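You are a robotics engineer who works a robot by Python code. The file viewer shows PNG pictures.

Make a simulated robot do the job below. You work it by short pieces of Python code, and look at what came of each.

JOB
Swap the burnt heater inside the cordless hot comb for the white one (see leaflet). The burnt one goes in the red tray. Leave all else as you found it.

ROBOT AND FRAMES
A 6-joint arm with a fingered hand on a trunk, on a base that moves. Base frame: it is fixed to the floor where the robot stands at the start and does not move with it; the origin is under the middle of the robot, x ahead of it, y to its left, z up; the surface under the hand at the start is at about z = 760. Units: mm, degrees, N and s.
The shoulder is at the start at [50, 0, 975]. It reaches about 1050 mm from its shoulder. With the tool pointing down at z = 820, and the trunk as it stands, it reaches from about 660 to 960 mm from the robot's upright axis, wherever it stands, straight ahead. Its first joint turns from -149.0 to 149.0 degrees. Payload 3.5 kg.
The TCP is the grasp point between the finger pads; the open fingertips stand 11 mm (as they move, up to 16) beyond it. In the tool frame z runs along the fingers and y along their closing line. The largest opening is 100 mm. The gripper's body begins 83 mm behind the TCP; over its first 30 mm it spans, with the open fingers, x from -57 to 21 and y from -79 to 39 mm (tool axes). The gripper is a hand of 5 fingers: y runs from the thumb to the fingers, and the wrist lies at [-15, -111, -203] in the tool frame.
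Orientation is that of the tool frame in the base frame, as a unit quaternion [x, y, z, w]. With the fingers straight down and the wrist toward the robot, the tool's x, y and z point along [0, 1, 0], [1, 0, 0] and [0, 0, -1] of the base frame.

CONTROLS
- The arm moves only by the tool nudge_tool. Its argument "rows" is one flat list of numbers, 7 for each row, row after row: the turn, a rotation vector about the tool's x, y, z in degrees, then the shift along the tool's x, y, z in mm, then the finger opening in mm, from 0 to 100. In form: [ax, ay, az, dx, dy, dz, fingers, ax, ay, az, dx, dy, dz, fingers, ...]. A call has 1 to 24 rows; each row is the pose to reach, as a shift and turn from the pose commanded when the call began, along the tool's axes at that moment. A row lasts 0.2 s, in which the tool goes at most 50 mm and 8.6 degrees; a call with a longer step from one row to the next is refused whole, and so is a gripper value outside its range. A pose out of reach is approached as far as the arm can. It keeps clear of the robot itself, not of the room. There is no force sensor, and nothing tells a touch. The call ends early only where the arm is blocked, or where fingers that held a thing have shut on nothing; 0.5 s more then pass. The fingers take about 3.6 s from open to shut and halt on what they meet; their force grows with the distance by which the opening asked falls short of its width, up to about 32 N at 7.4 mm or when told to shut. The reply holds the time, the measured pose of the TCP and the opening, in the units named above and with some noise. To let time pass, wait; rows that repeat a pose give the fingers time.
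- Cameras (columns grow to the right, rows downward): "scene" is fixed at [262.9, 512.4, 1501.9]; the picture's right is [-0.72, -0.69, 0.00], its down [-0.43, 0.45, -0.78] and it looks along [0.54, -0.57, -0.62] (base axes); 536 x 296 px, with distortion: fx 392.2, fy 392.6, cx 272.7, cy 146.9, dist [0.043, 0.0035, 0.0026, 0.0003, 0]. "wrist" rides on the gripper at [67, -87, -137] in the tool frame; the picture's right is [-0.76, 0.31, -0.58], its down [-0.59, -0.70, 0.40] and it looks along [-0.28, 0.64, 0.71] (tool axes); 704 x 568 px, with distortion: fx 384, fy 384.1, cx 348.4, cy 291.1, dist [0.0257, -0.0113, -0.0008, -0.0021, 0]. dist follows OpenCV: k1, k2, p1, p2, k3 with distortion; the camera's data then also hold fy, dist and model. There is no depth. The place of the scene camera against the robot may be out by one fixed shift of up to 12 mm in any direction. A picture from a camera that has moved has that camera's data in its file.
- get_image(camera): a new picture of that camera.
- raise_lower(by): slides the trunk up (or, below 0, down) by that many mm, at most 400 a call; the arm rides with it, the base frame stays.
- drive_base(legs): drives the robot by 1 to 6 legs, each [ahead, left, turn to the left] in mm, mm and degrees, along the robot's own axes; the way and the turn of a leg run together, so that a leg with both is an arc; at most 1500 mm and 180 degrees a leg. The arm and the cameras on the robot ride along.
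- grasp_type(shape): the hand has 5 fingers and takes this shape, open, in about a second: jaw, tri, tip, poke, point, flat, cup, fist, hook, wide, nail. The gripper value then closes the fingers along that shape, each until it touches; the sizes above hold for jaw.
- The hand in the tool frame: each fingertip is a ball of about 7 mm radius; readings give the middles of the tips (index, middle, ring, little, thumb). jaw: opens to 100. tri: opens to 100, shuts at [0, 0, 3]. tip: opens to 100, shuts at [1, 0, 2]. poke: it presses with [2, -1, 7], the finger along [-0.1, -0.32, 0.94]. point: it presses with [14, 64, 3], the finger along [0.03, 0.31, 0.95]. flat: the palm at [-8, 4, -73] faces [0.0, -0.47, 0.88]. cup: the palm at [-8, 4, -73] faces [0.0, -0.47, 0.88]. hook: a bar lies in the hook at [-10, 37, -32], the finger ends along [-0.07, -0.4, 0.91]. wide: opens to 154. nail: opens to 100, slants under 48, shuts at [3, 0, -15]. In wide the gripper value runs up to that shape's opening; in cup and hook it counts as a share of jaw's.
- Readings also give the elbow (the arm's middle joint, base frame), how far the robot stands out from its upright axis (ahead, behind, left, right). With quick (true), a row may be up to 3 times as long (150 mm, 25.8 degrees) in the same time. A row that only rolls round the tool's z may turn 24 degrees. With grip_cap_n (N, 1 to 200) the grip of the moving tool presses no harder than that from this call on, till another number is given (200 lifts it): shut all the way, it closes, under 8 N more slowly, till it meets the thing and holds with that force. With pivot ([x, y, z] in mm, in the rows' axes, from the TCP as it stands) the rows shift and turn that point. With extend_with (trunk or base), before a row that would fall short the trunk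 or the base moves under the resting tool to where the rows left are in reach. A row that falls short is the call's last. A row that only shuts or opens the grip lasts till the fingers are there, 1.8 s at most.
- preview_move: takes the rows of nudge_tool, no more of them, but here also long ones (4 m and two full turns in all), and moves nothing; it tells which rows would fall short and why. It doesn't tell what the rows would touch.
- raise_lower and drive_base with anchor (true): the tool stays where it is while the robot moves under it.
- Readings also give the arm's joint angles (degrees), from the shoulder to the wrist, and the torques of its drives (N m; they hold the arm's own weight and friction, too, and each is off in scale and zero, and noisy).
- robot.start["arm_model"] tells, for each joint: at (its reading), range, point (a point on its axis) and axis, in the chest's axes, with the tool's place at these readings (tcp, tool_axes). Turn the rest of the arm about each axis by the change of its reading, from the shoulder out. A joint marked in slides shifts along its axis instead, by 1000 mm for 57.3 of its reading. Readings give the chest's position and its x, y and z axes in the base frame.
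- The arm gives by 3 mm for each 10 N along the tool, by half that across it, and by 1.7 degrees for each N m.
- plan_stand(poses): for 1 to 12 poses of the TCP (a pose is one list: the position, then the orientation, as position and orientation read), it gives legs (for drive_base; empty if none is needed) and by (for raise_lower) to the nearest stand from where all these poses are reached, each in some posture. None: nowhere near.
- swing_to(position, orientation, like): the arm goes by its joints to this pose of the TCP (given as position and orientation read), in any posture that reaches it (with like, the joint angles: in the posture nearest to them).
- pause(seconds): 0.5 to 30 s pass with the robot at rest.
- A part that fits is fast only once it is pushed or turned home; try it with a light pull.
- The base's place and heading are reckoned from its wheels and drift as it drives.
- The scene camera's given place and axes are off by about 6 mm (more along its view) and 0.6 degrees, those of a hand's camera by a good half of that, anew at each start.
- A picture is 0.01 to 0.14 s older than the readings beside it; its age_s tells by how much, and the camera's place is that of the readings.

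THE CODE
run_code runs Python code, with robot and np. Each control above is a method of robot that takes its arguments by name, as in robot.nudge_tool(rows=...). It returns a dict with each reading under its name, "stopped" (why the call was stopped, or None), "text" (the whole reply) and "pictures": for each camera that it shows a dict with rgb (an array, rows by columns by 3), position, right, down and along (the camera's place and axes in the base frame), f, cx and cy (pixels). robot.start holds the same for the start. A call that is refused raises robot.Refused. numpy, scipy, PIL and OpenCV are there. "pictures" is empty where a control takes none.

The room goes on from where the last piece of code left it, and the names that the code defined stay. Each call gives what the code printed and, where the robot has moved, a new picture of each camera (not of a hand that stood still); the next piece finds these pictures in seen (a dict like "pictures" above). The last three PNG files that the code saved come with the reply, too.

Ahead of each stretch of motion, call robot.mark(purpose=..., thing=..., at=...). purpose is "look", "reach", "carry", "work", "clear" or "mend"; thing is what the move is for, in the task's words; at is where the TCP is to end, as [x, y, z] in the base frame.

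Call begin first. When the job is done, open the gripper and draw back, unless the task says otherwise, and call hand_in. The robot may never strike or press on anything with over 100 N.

Request:
begin()

```text
The code runs in /workdir/runs/start0.
t: 0.0
position: [740.7, -53.8, 1134.7]
orientation: [0.707, 0.707, -0.001, -0.001]
gripper_width: 99.9
shape: jaw
fingertips: [[6.3, 55.8, 0.2], [-11.1, 56.7, 3.5], [-27.8, 56.7, 0.4], [-42.6, 52.3, -20.9], [-0.2, -58.3, 2.2]]
joint angles: [6.9, 121.8, 0.0, 11.8, 4.1, -85.0, -5.9]
joint torques: [1.5, 17.71, 1.07, 14.81, -0.29, 1.04, 0.13]
elbow: [546.9, -60.5, 1285.3]
trunk travel left (down, up): [-470.0, 240.0]
robot x, y, heading: [-1.4, -1.2, -0.2]
stands out: [811.0, 310.0, 310.0, 310.0]
chest position: [-0.1, 0.8, 974.1]
chest axes: [[1.0, 0.0, 0.0005], [0.0, 1.0, -0.0005], [-0.0005, 0.0005, 1.0]]
at 0 s; pictures: scene, wrist
```

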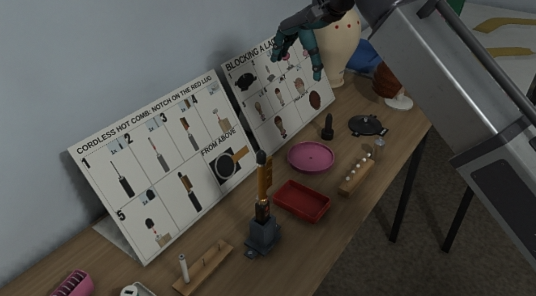

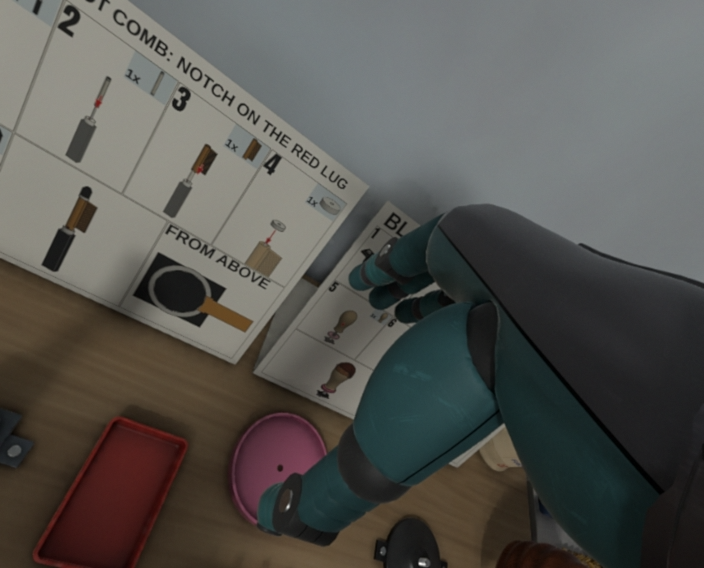

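```python
from PIL import Image
import cv2, json
print(robot.start.keys())
print(robot.start['arm_model'])
P=robot.start['pictures']
for k,v in P.items():
    print(k,{a:b for a,b in v.items() if a!='rgb'})
def crop(p,box,s,name):
    im=Image.fromarray(p['rgb'] if isinstance(p,dict) else p).crop(box)
    im=im.resize((int(im.width*s),int(im.height*s)),Image.BICUBIC); im.save(name)
crop(P['scene'],(60,60,270,270),5,'a.png')
crop(P['scene'],(160,130,350,296),6,'b.png')
crop(P['wrist'],(0,0,380,380),3,'c.png')
```

```text
dict_keys(['stopped', 'text', 't', 'position', 'orientation', 'gripper_width', 'shape', 'fingertips', 'joint angles', 'joint torques', 'elbow', 'trunk travel left (down, up)', 'robot x, y, heading', 'stands out', 'chest position', 'chest axes', 'pictures', 'arm_model'])
{'at': [6.86, 121.8, 0.0, 11.85, 4.14, -85.01, -5.85], 'range': [[-147.0, 147.0], [38.0, 138.0], [0.0, 0.0], [0.0, 19.0], [-164.0, 164.0], [-115.0, 115.0], [-172.0, 172.0]], 'point': [[50.5, -0.4, -129.7], [50.5, -0.5, 0.3], [354.4, -37.1, 189.8], [545.9, -60.2, 309.1], [545.9, -60.2, 309.1], [630.3, -70.4, 361.8], [669.4, -70.4, 309.9]], 'axis': [[-0.0005, 0.0005, -1.0], [-0.1194, -0.9928, -0.0004], [0.0, 0.0, 0.0], [0.8441, -0.1018, 0.5264], [0.8441, -0.1018, 0.5264], [-0.0814, -0.9948, -0.0618], [0.6013, 0.0005, -0.799]], 'slides': [False, False, False, True, False, False, False], 'tcp': [741.4, -55.3, 158.8], 'tool_axes': [[-0.0001, 1.0, 0.0005], [1.0, 0.0001, -0.0006], [-0.0006, 0.0005, -1.0]]}
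scene {'position': array([ 262.9,  512.4, 1501.9]), 'right': array([-0.7235, -0.6903,  0.    ]), 'down': array([-0.4282,  0.4487, -0.7844]), 'along': array([ 0.5415, -0.5675, -0.6202]), 'f': 392.2, 'cx': 272.7, 'cy': 146.9, 'fy': 392.6, 'dist': array([0.043 , 0.0035, 0.0026, 0.0003, 0.    ]), 'model': 'radial', 'age_s': 0.053}
wrist {'position': array([ 652.5,   13. , 1271.1]), 'right': array([ 0.3064, -0.7566,  0.5776]), 'down': array([-0.7027, -0.5891, -0.399 ]), 'along': array([ 0.6422, -0.2836, -0.7122]), 'f': 384.0, 'cx': 348.4, 'cy': 291.1, 'fy': 384.1, 'dist': array([ 0.0257, -0.0113, -0.0008, -0.0021,  0.    ]), 'model': 'radial', 'age_s': 0.039}
at 0 s; pictures: a.png, b.png, c.png
```

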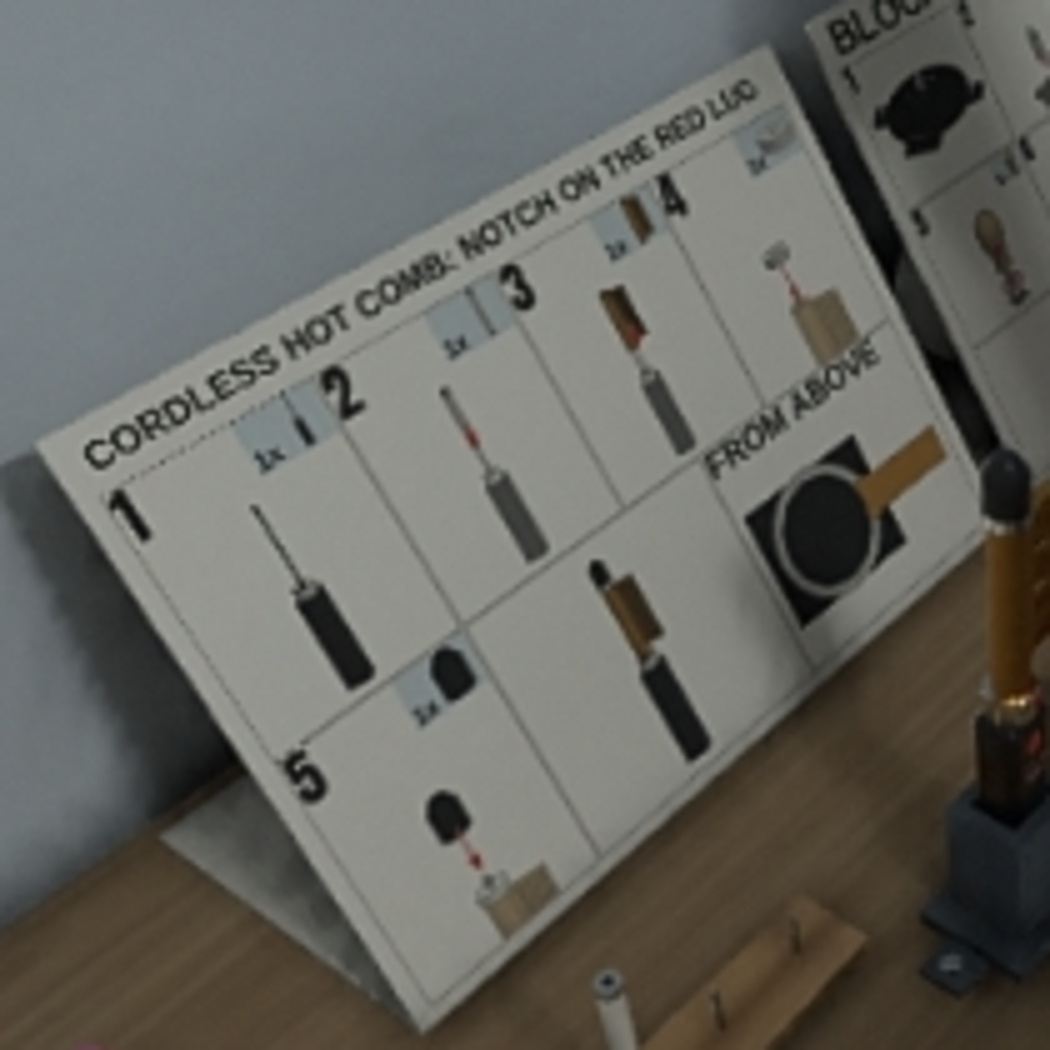

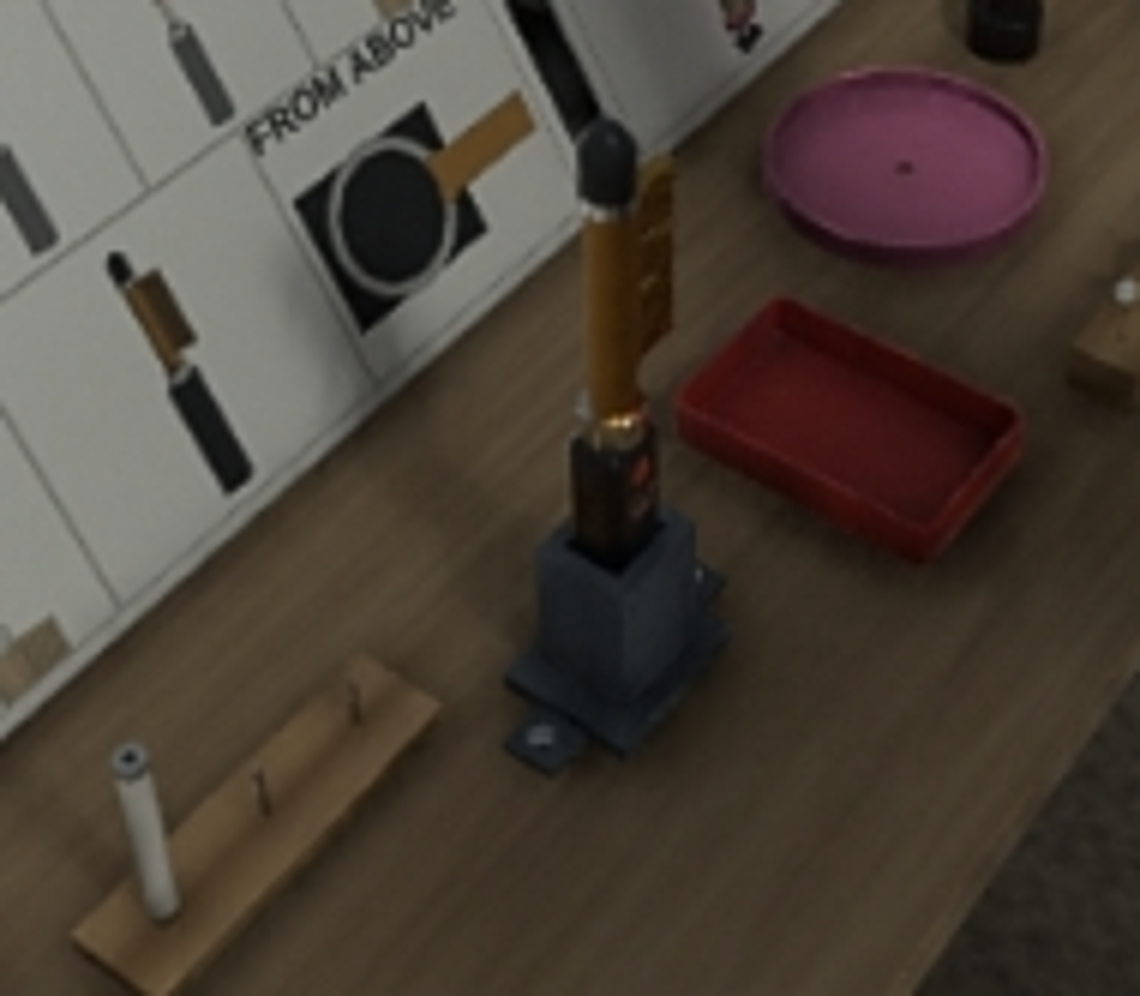

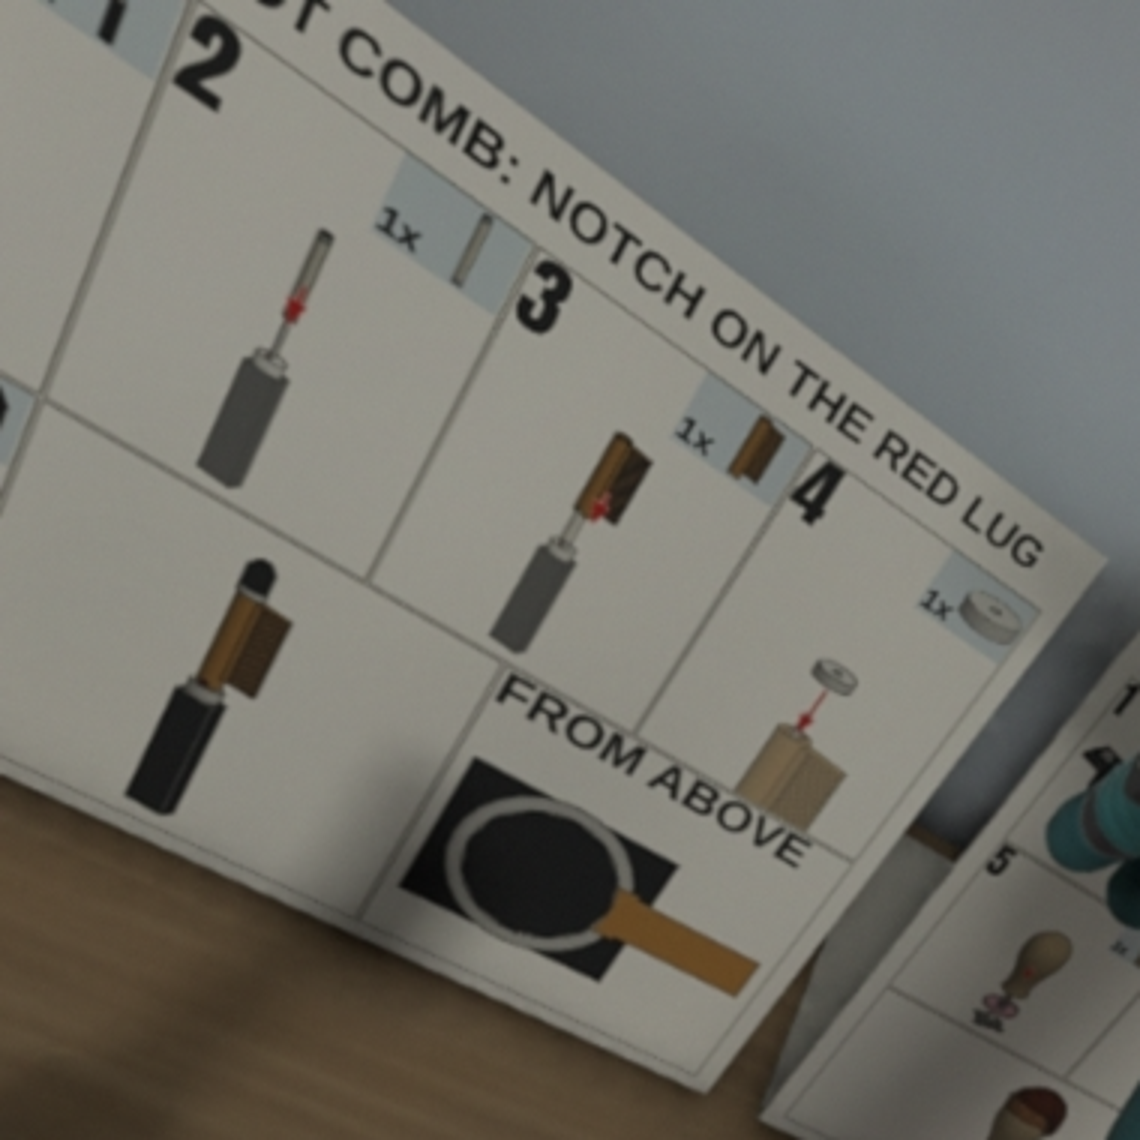

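```python
from scipy.spatial.transform import Rotation as Rot
def avg(cam,n=8):
    ps=[robot.get_image(camera=cam)['pictures'][cam] for i in range(n)]
    p=dict(ps[-1]); p['rgbf']=np.mean([q['rgb'].astype(float) for q in ps],0); p['rgb']=p['rgbf'].round().astype(np.uint8)
    for k in ['position','right','down','along']: p[k]=np.mean([q[k] for q in ps],0)
    return p
def K(p): return np.array([[p['f'],0,p['cx']],[0,p['fy'],p['cy']],[0,0,1.]])
def Rc(p): return np.array([p['right'],p['down'],p['along']]).T
def ray(p,u,v):
    n=cv2.undistortPoints(np.array([[[u,v]]],float),K(p),np.array(p['dist']))[0,0]
    d=Rc(p)@np.array([n[0],n[1],1]); return d/np.linalg.norm(d)
def onz(p,u,v,z):
    d=ray(p,u,v); o=p['position']; return o+d*(z-o[2])/d[2]
def proj(p,X):
    X=np.atleast_2d(np.array(X,float)); c=(X-p['position'])@np.linalg.inv(Rc(p)).T
    return cv2.projectPoints(c,np.zeros(3),np.zeros(3),K(p),np.array(p['dist']))[0][:,0,:]
def tri(obs):
    A=np.zeros((3,3));b=np.zeros(3)
    for p,u,v in obs:
        d=ray(p,u,v);M=np.eye(3)-np.outer(d,d);A+=M;b+=M@p['position']
    X=np.linalg.solve(A,b); return X,[np.round(proj(p,X)[0]-[u,v],1) for p,u,v in obs]
from PIL import ImageDraw
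def show(p,box,s,name,gam=0.7,pts=None,grid=10,lines=None):
    a=p['rgbf'] if 'rgbf' in p else p['rgb'].astype(float)
    a=255*(np.clip(a,0,255)/255)**gam
    x0,y0,x1,y1=box
    x0=max(0,int(x0));y0=max(0,int(y0));x1=min(a.shape[1],int(x1));y1=min(a.shape[0],int(y1))
    a=a[y0:y1,x0:x1]
    a=cv2.resize(a,None,fx=s,fy=s,interpolation=cv2.INTER_CUBIC)
    im=Image.fromarray(np.clip(a,0,255).astype(np.uint8)); d=ImageDraw.Draw(im)
    T=lambda u,v:((u-x0+.5)*s,(v-y0+.5)*s)
    if grid:
        for x in range((x0//grid+1)*grid,x1,grid):
            X=T(x,0)[0]; d.line([X,0,X,8],fill='yellow'); d.text((X-8,9),str(x),fill='yellow')
        for y in range((y0//grid+1)*grid,y1,grid):
            Y=T(0,y)[1]; d.line([0,Y,8,Y],fill='yellow'); d.text((10,Y-5),str(y),fill='yellow')
    if pts is not None:
        for u,v in pts:
            X,Y=T(u,v); d.ellipse([X-2,Y-2,X+2,Y+2],outline='lime')
    if lines is not None:
        for L in lines:
            d.line([T(u,v) for u,v in L],fill='cyan')
    im.save(name)
np.set_printoptions(precision=2,suppress=True,linewidth=150)
S0=avg('scene',16); W0=avg('wrist',10)
show(S0,(230,140,300,265),9,'a.png')
show(S0,(160,225,250,296),12,'b.png')
show(S0,(0,0,536,296),2.5,'c.png',grid=50)
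print(robot.get_image(camera='scene')['text'])
```

```text
taken
at 0 s; pictures: a.png, b.png, c.png
```

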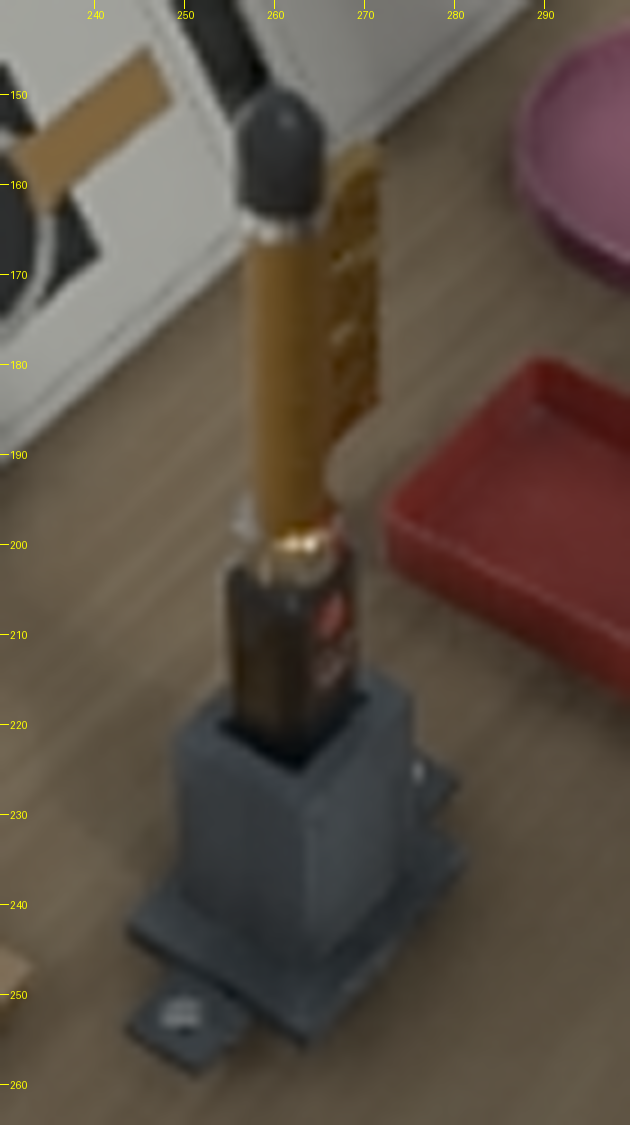

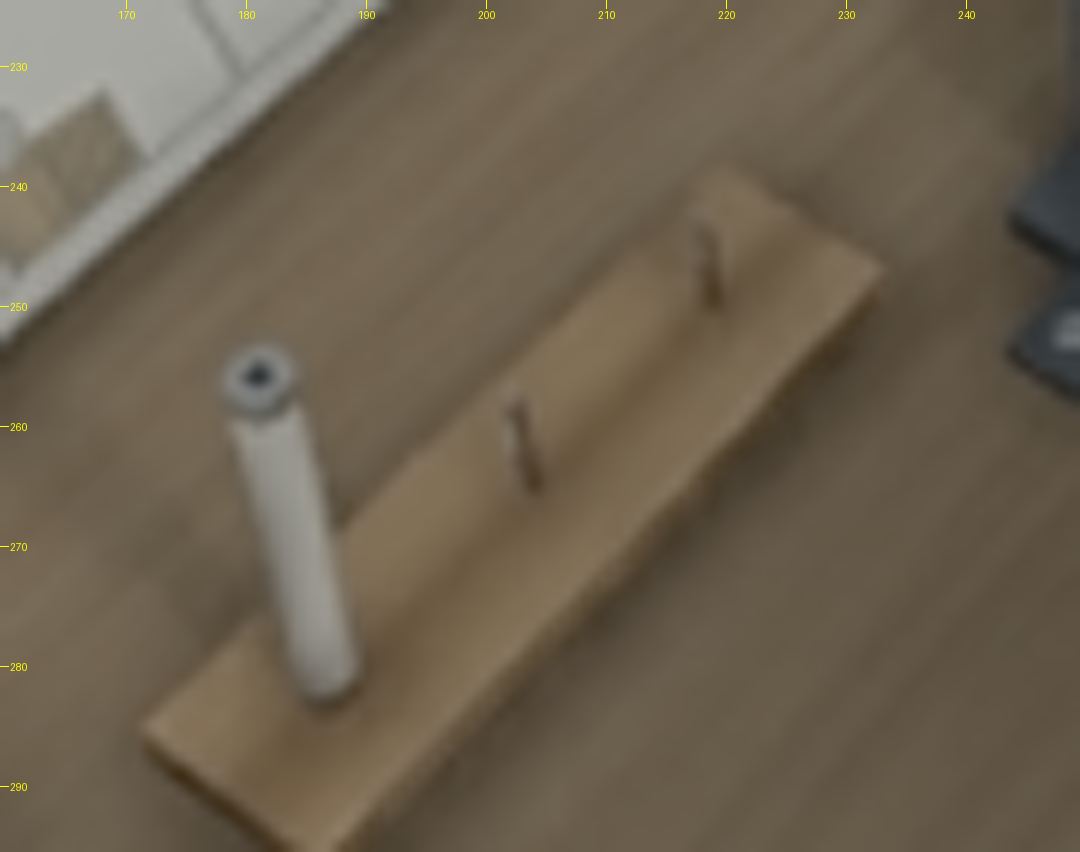

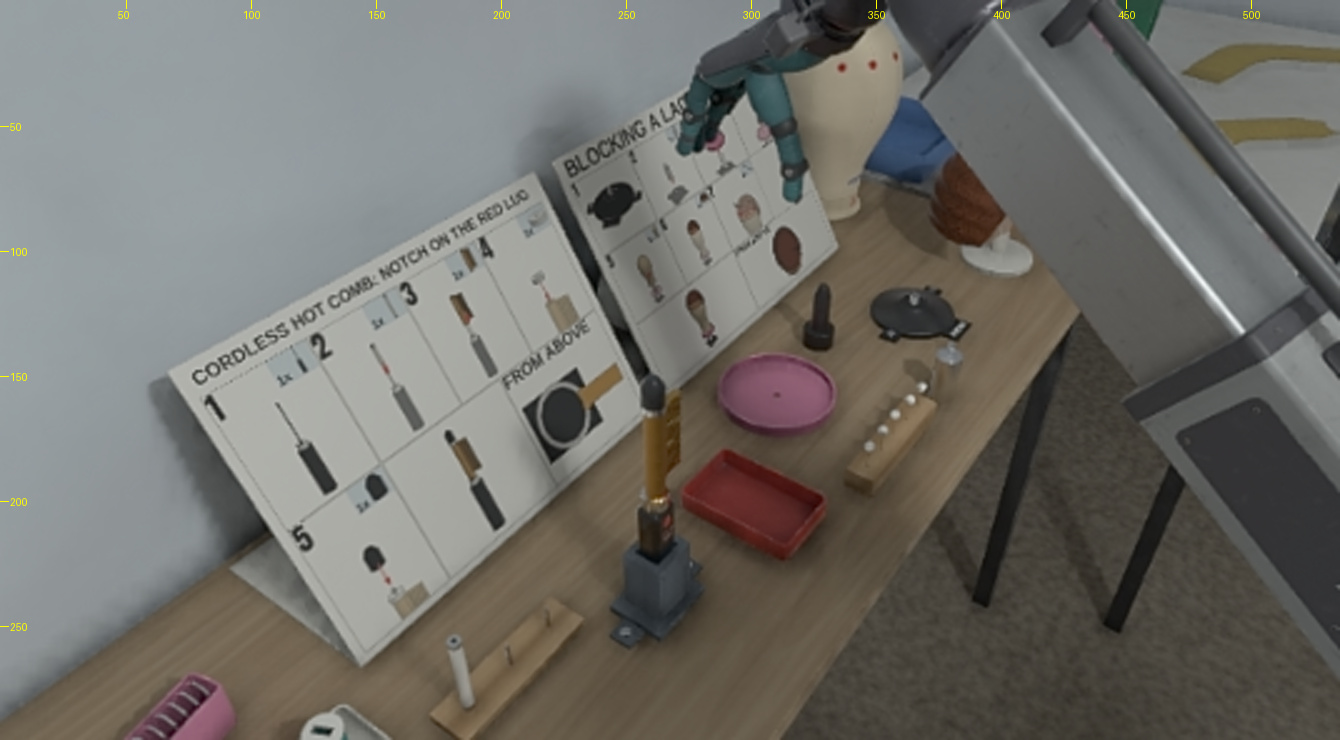

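```python
print('pink centre',tri([(S0,310.4,157.5),(W0,279.8,467.7)]))
print('bolt',tri([(S0,276,225),(W0,14.5,451.5)]))
for n,(u,v,z) in dict(boltL=(249.5,252,766),boltR=(276,225,766),c1=(243.5,242,768),c2=(263.5,254,768),c3=(281.5,234,768),heat=(186.5,280.5,770),p2=(204,265.5,770),p3=(219,250,770),r1=(171,285,770),r2=(233,247,770),r3=(220,238,770),t1=(272.5,197,785),t2=(289.5,179.5,785),t3=(330,198.5,785),t4=(313,218,785),lf1=(144,266,760),lf2=(262,163,760),edge1=(312,295,760),edge2=(432,123,760)).items():
    print(n,onz(S0,u,v,z))
ax=(onz(S0,249.5,252,766)+onz(S0,276,225,766))/2
for z in range(760,1060,20): print(z,proj(S0,[ax[0],ax[1],z]))
show(W0,(0,380,360,568),3.5,'a.png',grid=20)
show(W0,(0,0,260,240),5,'b.png',grid=20,gam=0.8)
show(W0,(30,150,360,350),4,'c.png',grid=20,gam=0.8)
```

```text
pink centre (array([ 786.76, -196.45,  771.32]), [array([0.3, 0. ]), array([-0.1, -0.7])])
bolt (array([686.21,  56.79, 772.46]), [array([0.2, 0. ]), array([ 0. , -0.4])])
boltL [680.16 150.83 766.  ]
boltR [690.3   52.96 766.  ]
c1 [708.98 142.33 768.  ]
c2 [652.48 133.92 768.  ]
c3 [661.22  65.   768.  ]
heat [722.06 292.42 770.  ]
p2 [724.16 244.7  770.  ]
p3 [731.59 196.3  770.  ]
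r1 [736.9  320.53 770.  ]
r2 [714.84 169.2  770.  ]
r3 [755.63 173.06 770.  ]
t1 [748.04   4.7  785.  ]
t2 [759.85 -73.27 785.  ]
t3 [639.67 -91.8  785.  ]
t4 [630.03 -12.02 785.  ]
lf1 [825.09 331.48 760.  ]
lf2 [881.21 -90.67 760.  ]
edge1 [514.43 131.91 760.  ]
edge2 [ 620.38 -619.22  760.  ]
760 [[263.24 239.68]]
780 [[263.11 234.11]]
800 [[262.98 228.4 ]]
820 [[262.85 222.52]]
840 [[262.71 216.49]]
860 [[262.57 210.29]]
880 [[262.43 203.91]]
900 [[262.28 197.35]]
920 [[262.12 190.6 ]]
940 [[261.96 183.64]]
960 [[261.8  176.48]]
980 [[261.63 169.09]]
1000 [[261.45 161.47]]
1020 [[261.27 153.61]]
1040 [[261.08 145.48]]
at 0 s; pictures: a.png, b.png, c.png
```

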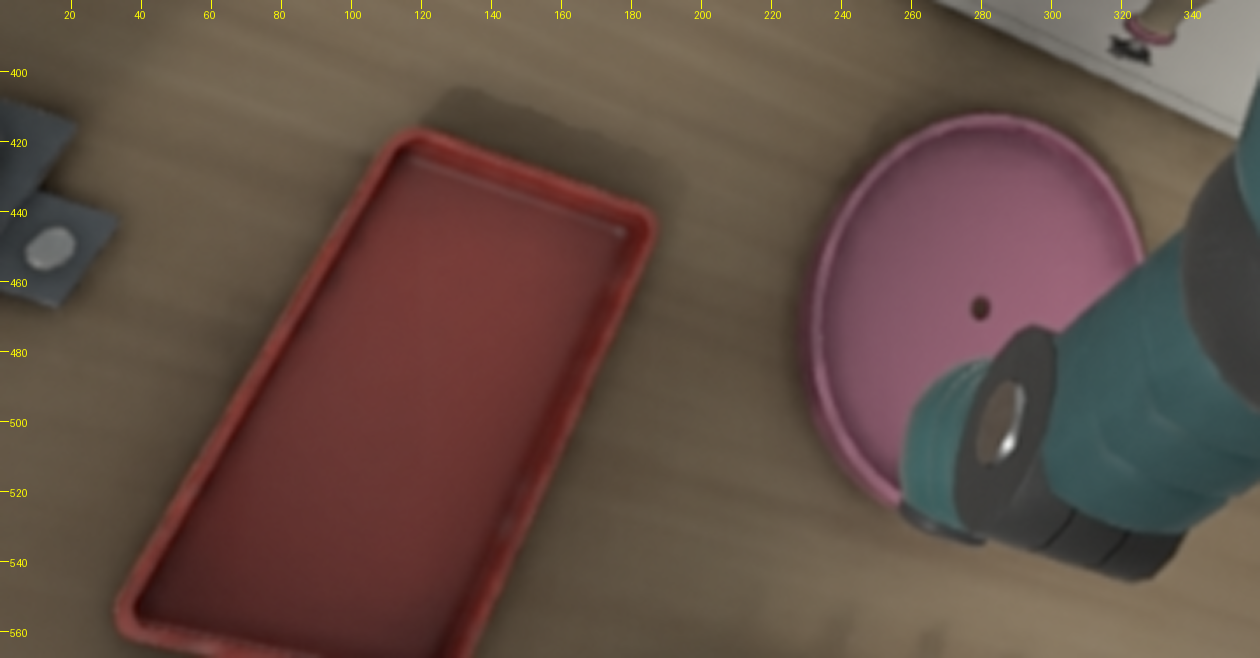

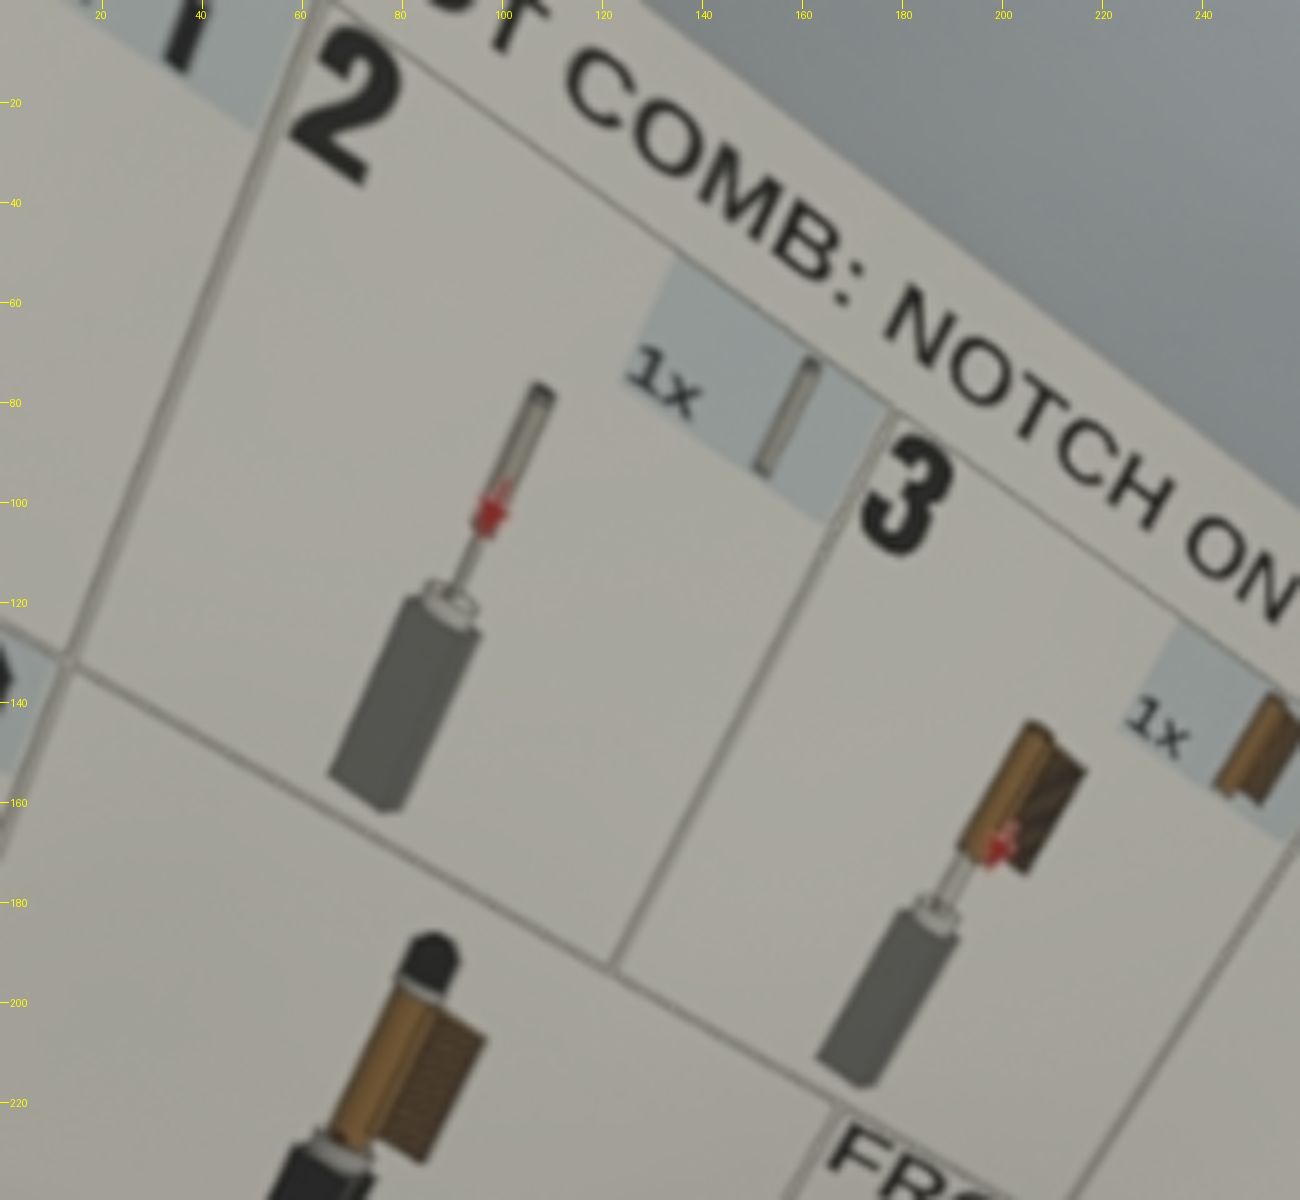

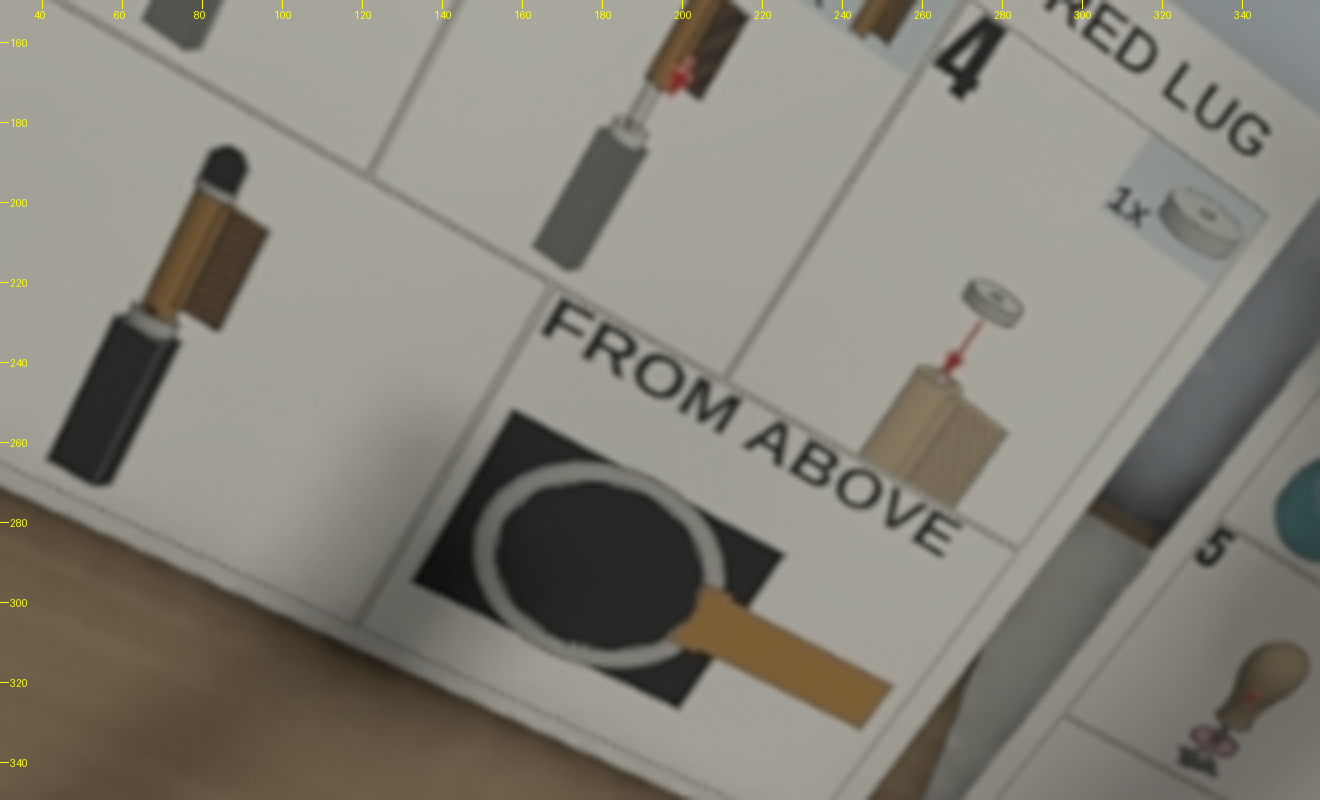

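```python
r=robot.get_image(camera='wrist'); print({k:v for k,v in r.items() if k!='pictures'})
for i in range(5):
    p=robot.get_image(camera='wrist')['pictures']['wrist']; print(p['position'],p['along'].tolist(),p['right'].tolist())
def Ryaw(psi):
    c,s=np.cos(np.radians(psi)),np.sin(np.radians(psi))
    return np.array([[-s,c,0],[c,s,0],[0,0,-1.]]).T
p0=np.array(robot.start['position']);R0=Rot.from_quat(robot.start['orientation']).as_matrix()
print(robot.start['orientation'])
def row(p,R,g,pc,Rc_):
    return list(np.degrees(Rot.from_matrix(Rc_.T@R).as_rotvec()))+list(Rc_.T@(np.array(p)-pc))+[g]
rows=[]
for p in [[683,104,1100],[683,104,1010],[683,104,960],[683,104,1120],[725,245,1050],[725,245,860],[722,292,835],[731,196,777],[670,220,775],[695,-43,850]]:
    rows+=row(p,Ryaw(30),50,p0,R0)
print(robot.preview_move(rows=[float(x) for x in rows])['text'])
```

```text
{'stopped': None, 'text': 'taken', 'taken': ''}
[ 652.5   13.  1271.1] [0.6422, -0.2836, -0.7122] [0.3064, -0.7566, 0.5776]
[ 652.5   13.  1271.1] [0.6422, -0.2836, -0.7122] [0.3064, -0.7566, 0.5776]
[ 652.5   13.  1271.1] [0.6422, -0.2836, -0.7122] [0.3064, -0.7566, 0.5776]
[ 652.5   13.  1271.1] [0.6422, -0.2836, -0.7122] [0.3064, -0.7566, 0.5776]
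[ 652.5   13.  1271.1] [0.6422, -0.2836, -0.7122] [0.3064, -0.7566, 0.5776]
[0.707, 0.707, -0.001, -0.001]
every row is in reach
fingertips at the last pose, as now bent (base frame): [[740.0, -11.0, 849.0], [751.0, -25.0, 845.0], [759.0, -40.0, 849.0], [763.0, -55.0, 870.0], [646.0, -73.0, 846.0]]
at 0 s; pictures: scene, wrist
```

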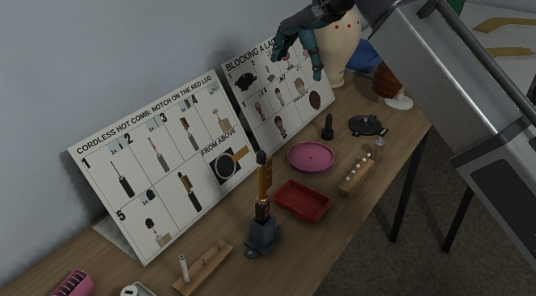

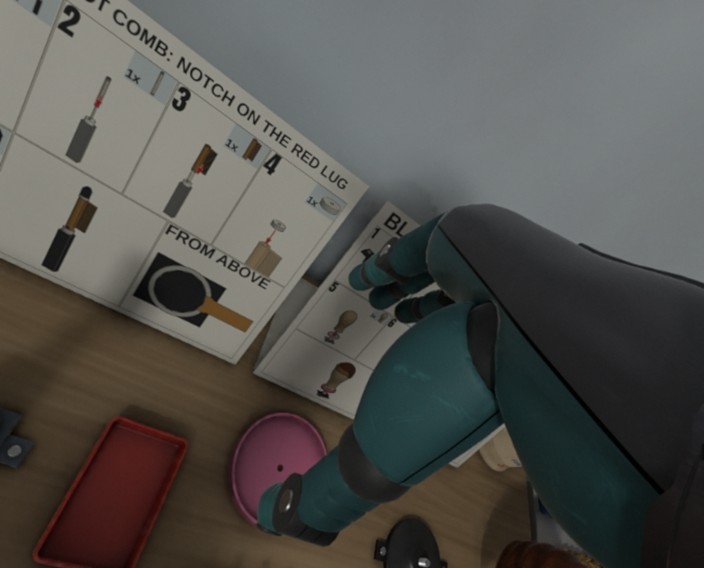

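```python
from scipy.spatial.transform import Slerp
class St: pass
st=St(); st.p=np.array([741.0,-54.1,1134.2]); st.R=Ryaw(0); st.g=100.; st.log=[]
def rep(r):
    Rm=Rot.from_quat(r['orientation']).as_matrix()
    st.r=r; st.pm=np.array(r['position']); st.Rm=Rm
    st.log.append((st.p.copy(),st.R.copy(),r))
    print('t',r['t'],'stopped',r['stopped'],'cmd',st.p,'meas',st.pm,'d',st.pm-st.p,'drot',np.degrees(Rot.from_matrix(Rm@st.R.T).as_rotvec()),'w',r['gripper_width'])
    print('  tips',r['fingertips'],'\n  q',r['joint angles'],'tq',r['joint torques'],'chest',r['chest position'])
def send(poses,**kw):
    rows=[]
    for p,R,g in poses: rows+=row(p,R,g,st.p,st.R)
    r=robot.nudge_tool(rows=[float(x) for x in rows],**kw)
    st.p,st.R,st.g=np.array(poses[-1][0],float),poses[-1][1],poses[-1][2]
    rep(r)
    if r['stopped']: print(r['text'])
    return r
def go(p=None,R=None,g=None,v=30,via=None,n=None,hold=0,blend=25,**kw):
    p=st.p.copy() if p is None else np.array(p,float); R=st.R if R is None else R; g=st.g if g is None else g
    W=[st.p]+[np.array(w,float) for w in (via or [])]+[p]
    pts=[W[0]]
    for i in range(1,len(W)-1):
        a,b,c=W[i-1],W[i],W[i+1]; la,lc=np.linalg.norm(a-b),np.linalg.norm(c-b)
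        A=b+(a-b)/la*min(blend,la/2); C=b+(c-b)/lc*min(blend,lc/2)
        for t in np.linspace(0,1,10): pts.append((1-t)**2*A+2*t*(1-t)*b+t*t*C)
    pts.append(W[-1]); pts=np.array(pts)
    s=np.r_[0,np.cumsum(np.linalg.norm(np.diff(pts,axis=0),axis=1)+1e-9)]
    ang=np.degrees(Rot.from_matrix(st.R.T@R).magnitude())
    if n is None: n=int(max(1,np.ceil(1.3*s[-1]/v),np.ceil(1.3*ang/7)))
    n=min(n,24-hold)
    t=np.arange(1,n+1)/n; f=0.5*t+0.5*(0.5-0.5*np.cos(np.pi*t))
    sl=Slerp([0,1],Rot.from_matrix([st.R,R]))
    poses=[(np.array([np.interp(x*s[-1],s,pts[:,k]) for k in range(3)]),sl(min(x,1)).as_matrix(),g) for x in f]
    poses+=[poses[-1]]*hold
    return send(poses,**kw)
robot.mark(purpose='reach',thing='cap of the hot comb',at=[683,104,1012])
r=robot.grasp_type(shape='tri'); rep(r)
r=go([686,102,1100],Ryaw(30),55)
W1=avg('wrist',8); W1['cmd']=(st.p.copy(),st.R.copy())
show(W1,(0,0,704,568),1.8,'a.png',grid=50)
```

```text
t 0.9 stopped None cmd [ 741.   -54.1 1134.2] meas [ 740.8  -53.9 1134.8] d [-0.2  0.2  0.6] drot [-0.08  0.08  0.  ] w 99.7
  tips [[9.6, 54.4, -0.6], [-8.1, 57.0, 3.7], [-24.8, -15.2, -34.9], [-35.2, -14.6, -42.0], [-0.2, -58.3, 2.2]] 
  q [6.9, 121.8, 0.0, 11.8, 4.1, -85.0, -5.9] tq [1.57, 18.27, 1.53, 14.17, -0.26, 1.01, 0.11] chest [-0.1, 0.8, 974.1]
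t 3.8 stopped None cmd [ 686.  102. 1100.] meas [ 686.3  101.2 1100.9] d [ 0.3 -0.8  0.9] drot [-0.11 -0.2  -0.  ] w 55.0
  tips [[9.3, 34.0, 4.6], [-9.1, 34.3, 3.7], [-24.5, -17.7, -41.4], [-33.0, -16.6, -49.1], [0.5, -36.0, 3.8]] 
  q [-3.3, 120.8, 0.0, 9.1, 15.6, -86.9, -22.8] tq [2.04, 16.8, 1.6, 14.06, 0.1, 0.93, 0.02] chest [-0.2, 1.1, 974.1]
at 4 s; pictures: scene, wrist, a.png
```

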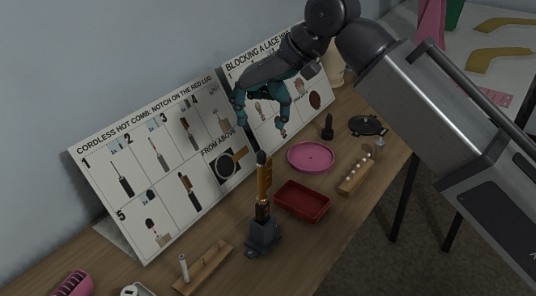

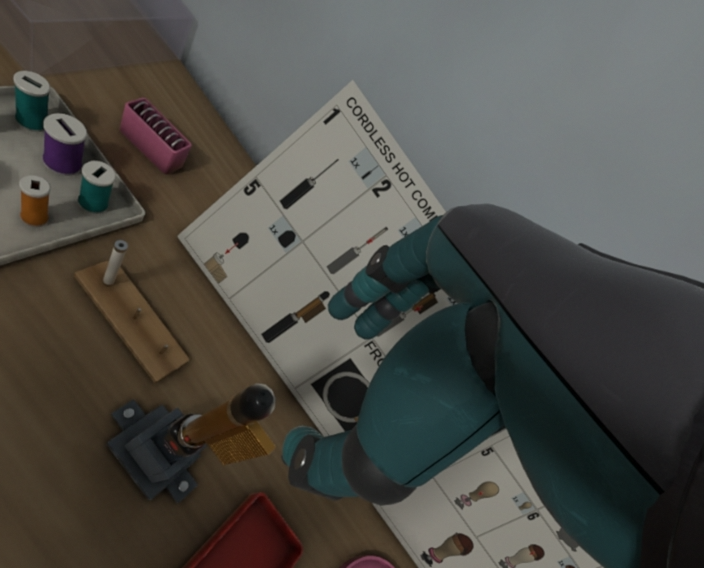

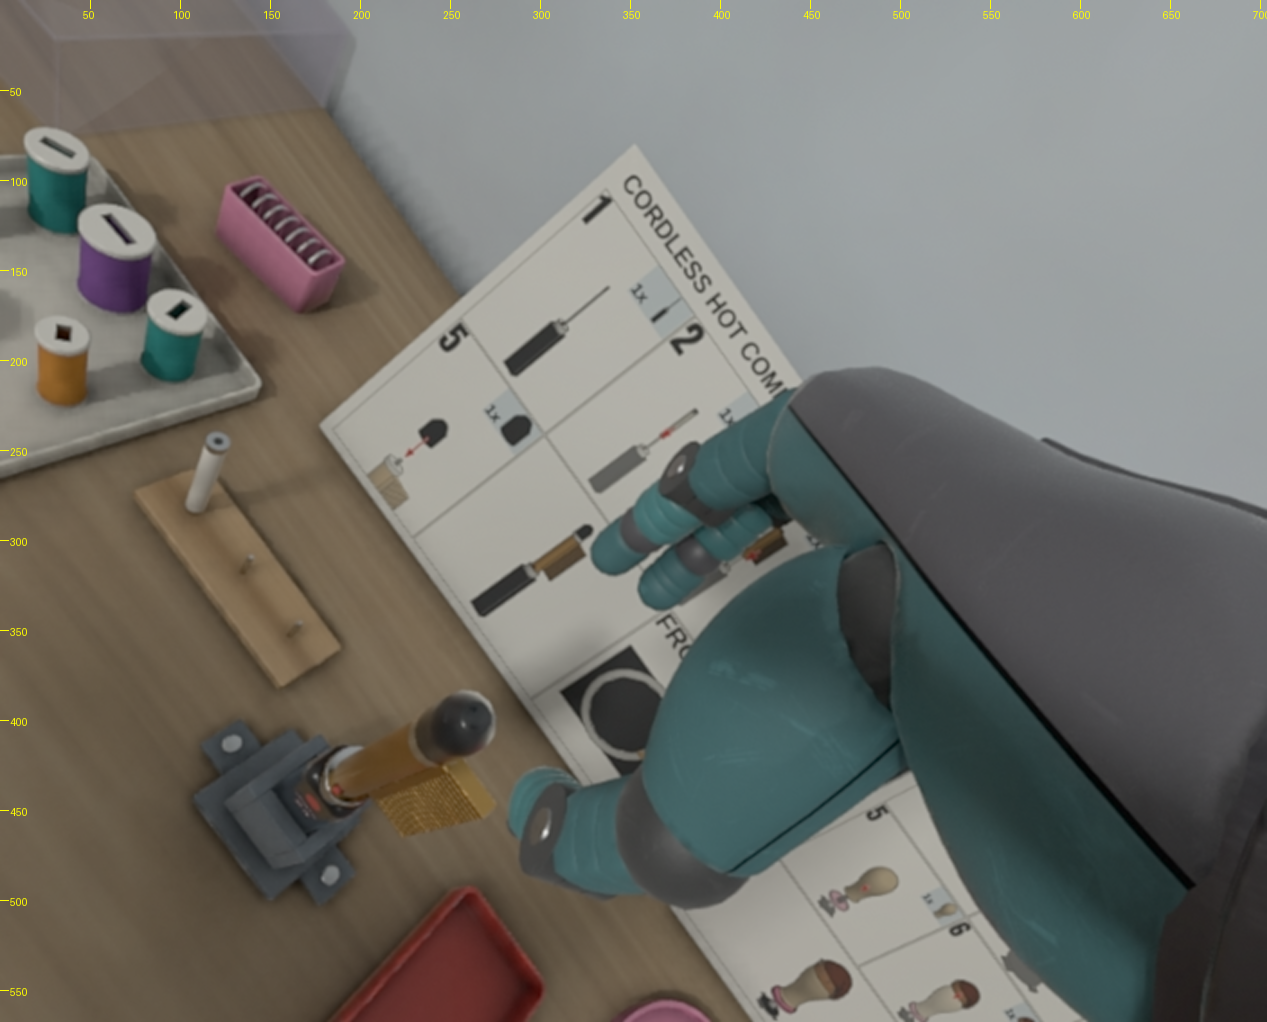

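```python
W1['r']=st.r; W0['r']=robot.start
show(W1,(100,370,300,510),6.5,'a.png',grid=10)
show(W1,(65,230,200,390),7,'b.png',grid=10)
show(W1,(190,140,400,350),5.5,'c.png',grid=10)
S1=avg('scene',12)
```

```text
at 4 s; pictures: a.png, b.png, c.png
```

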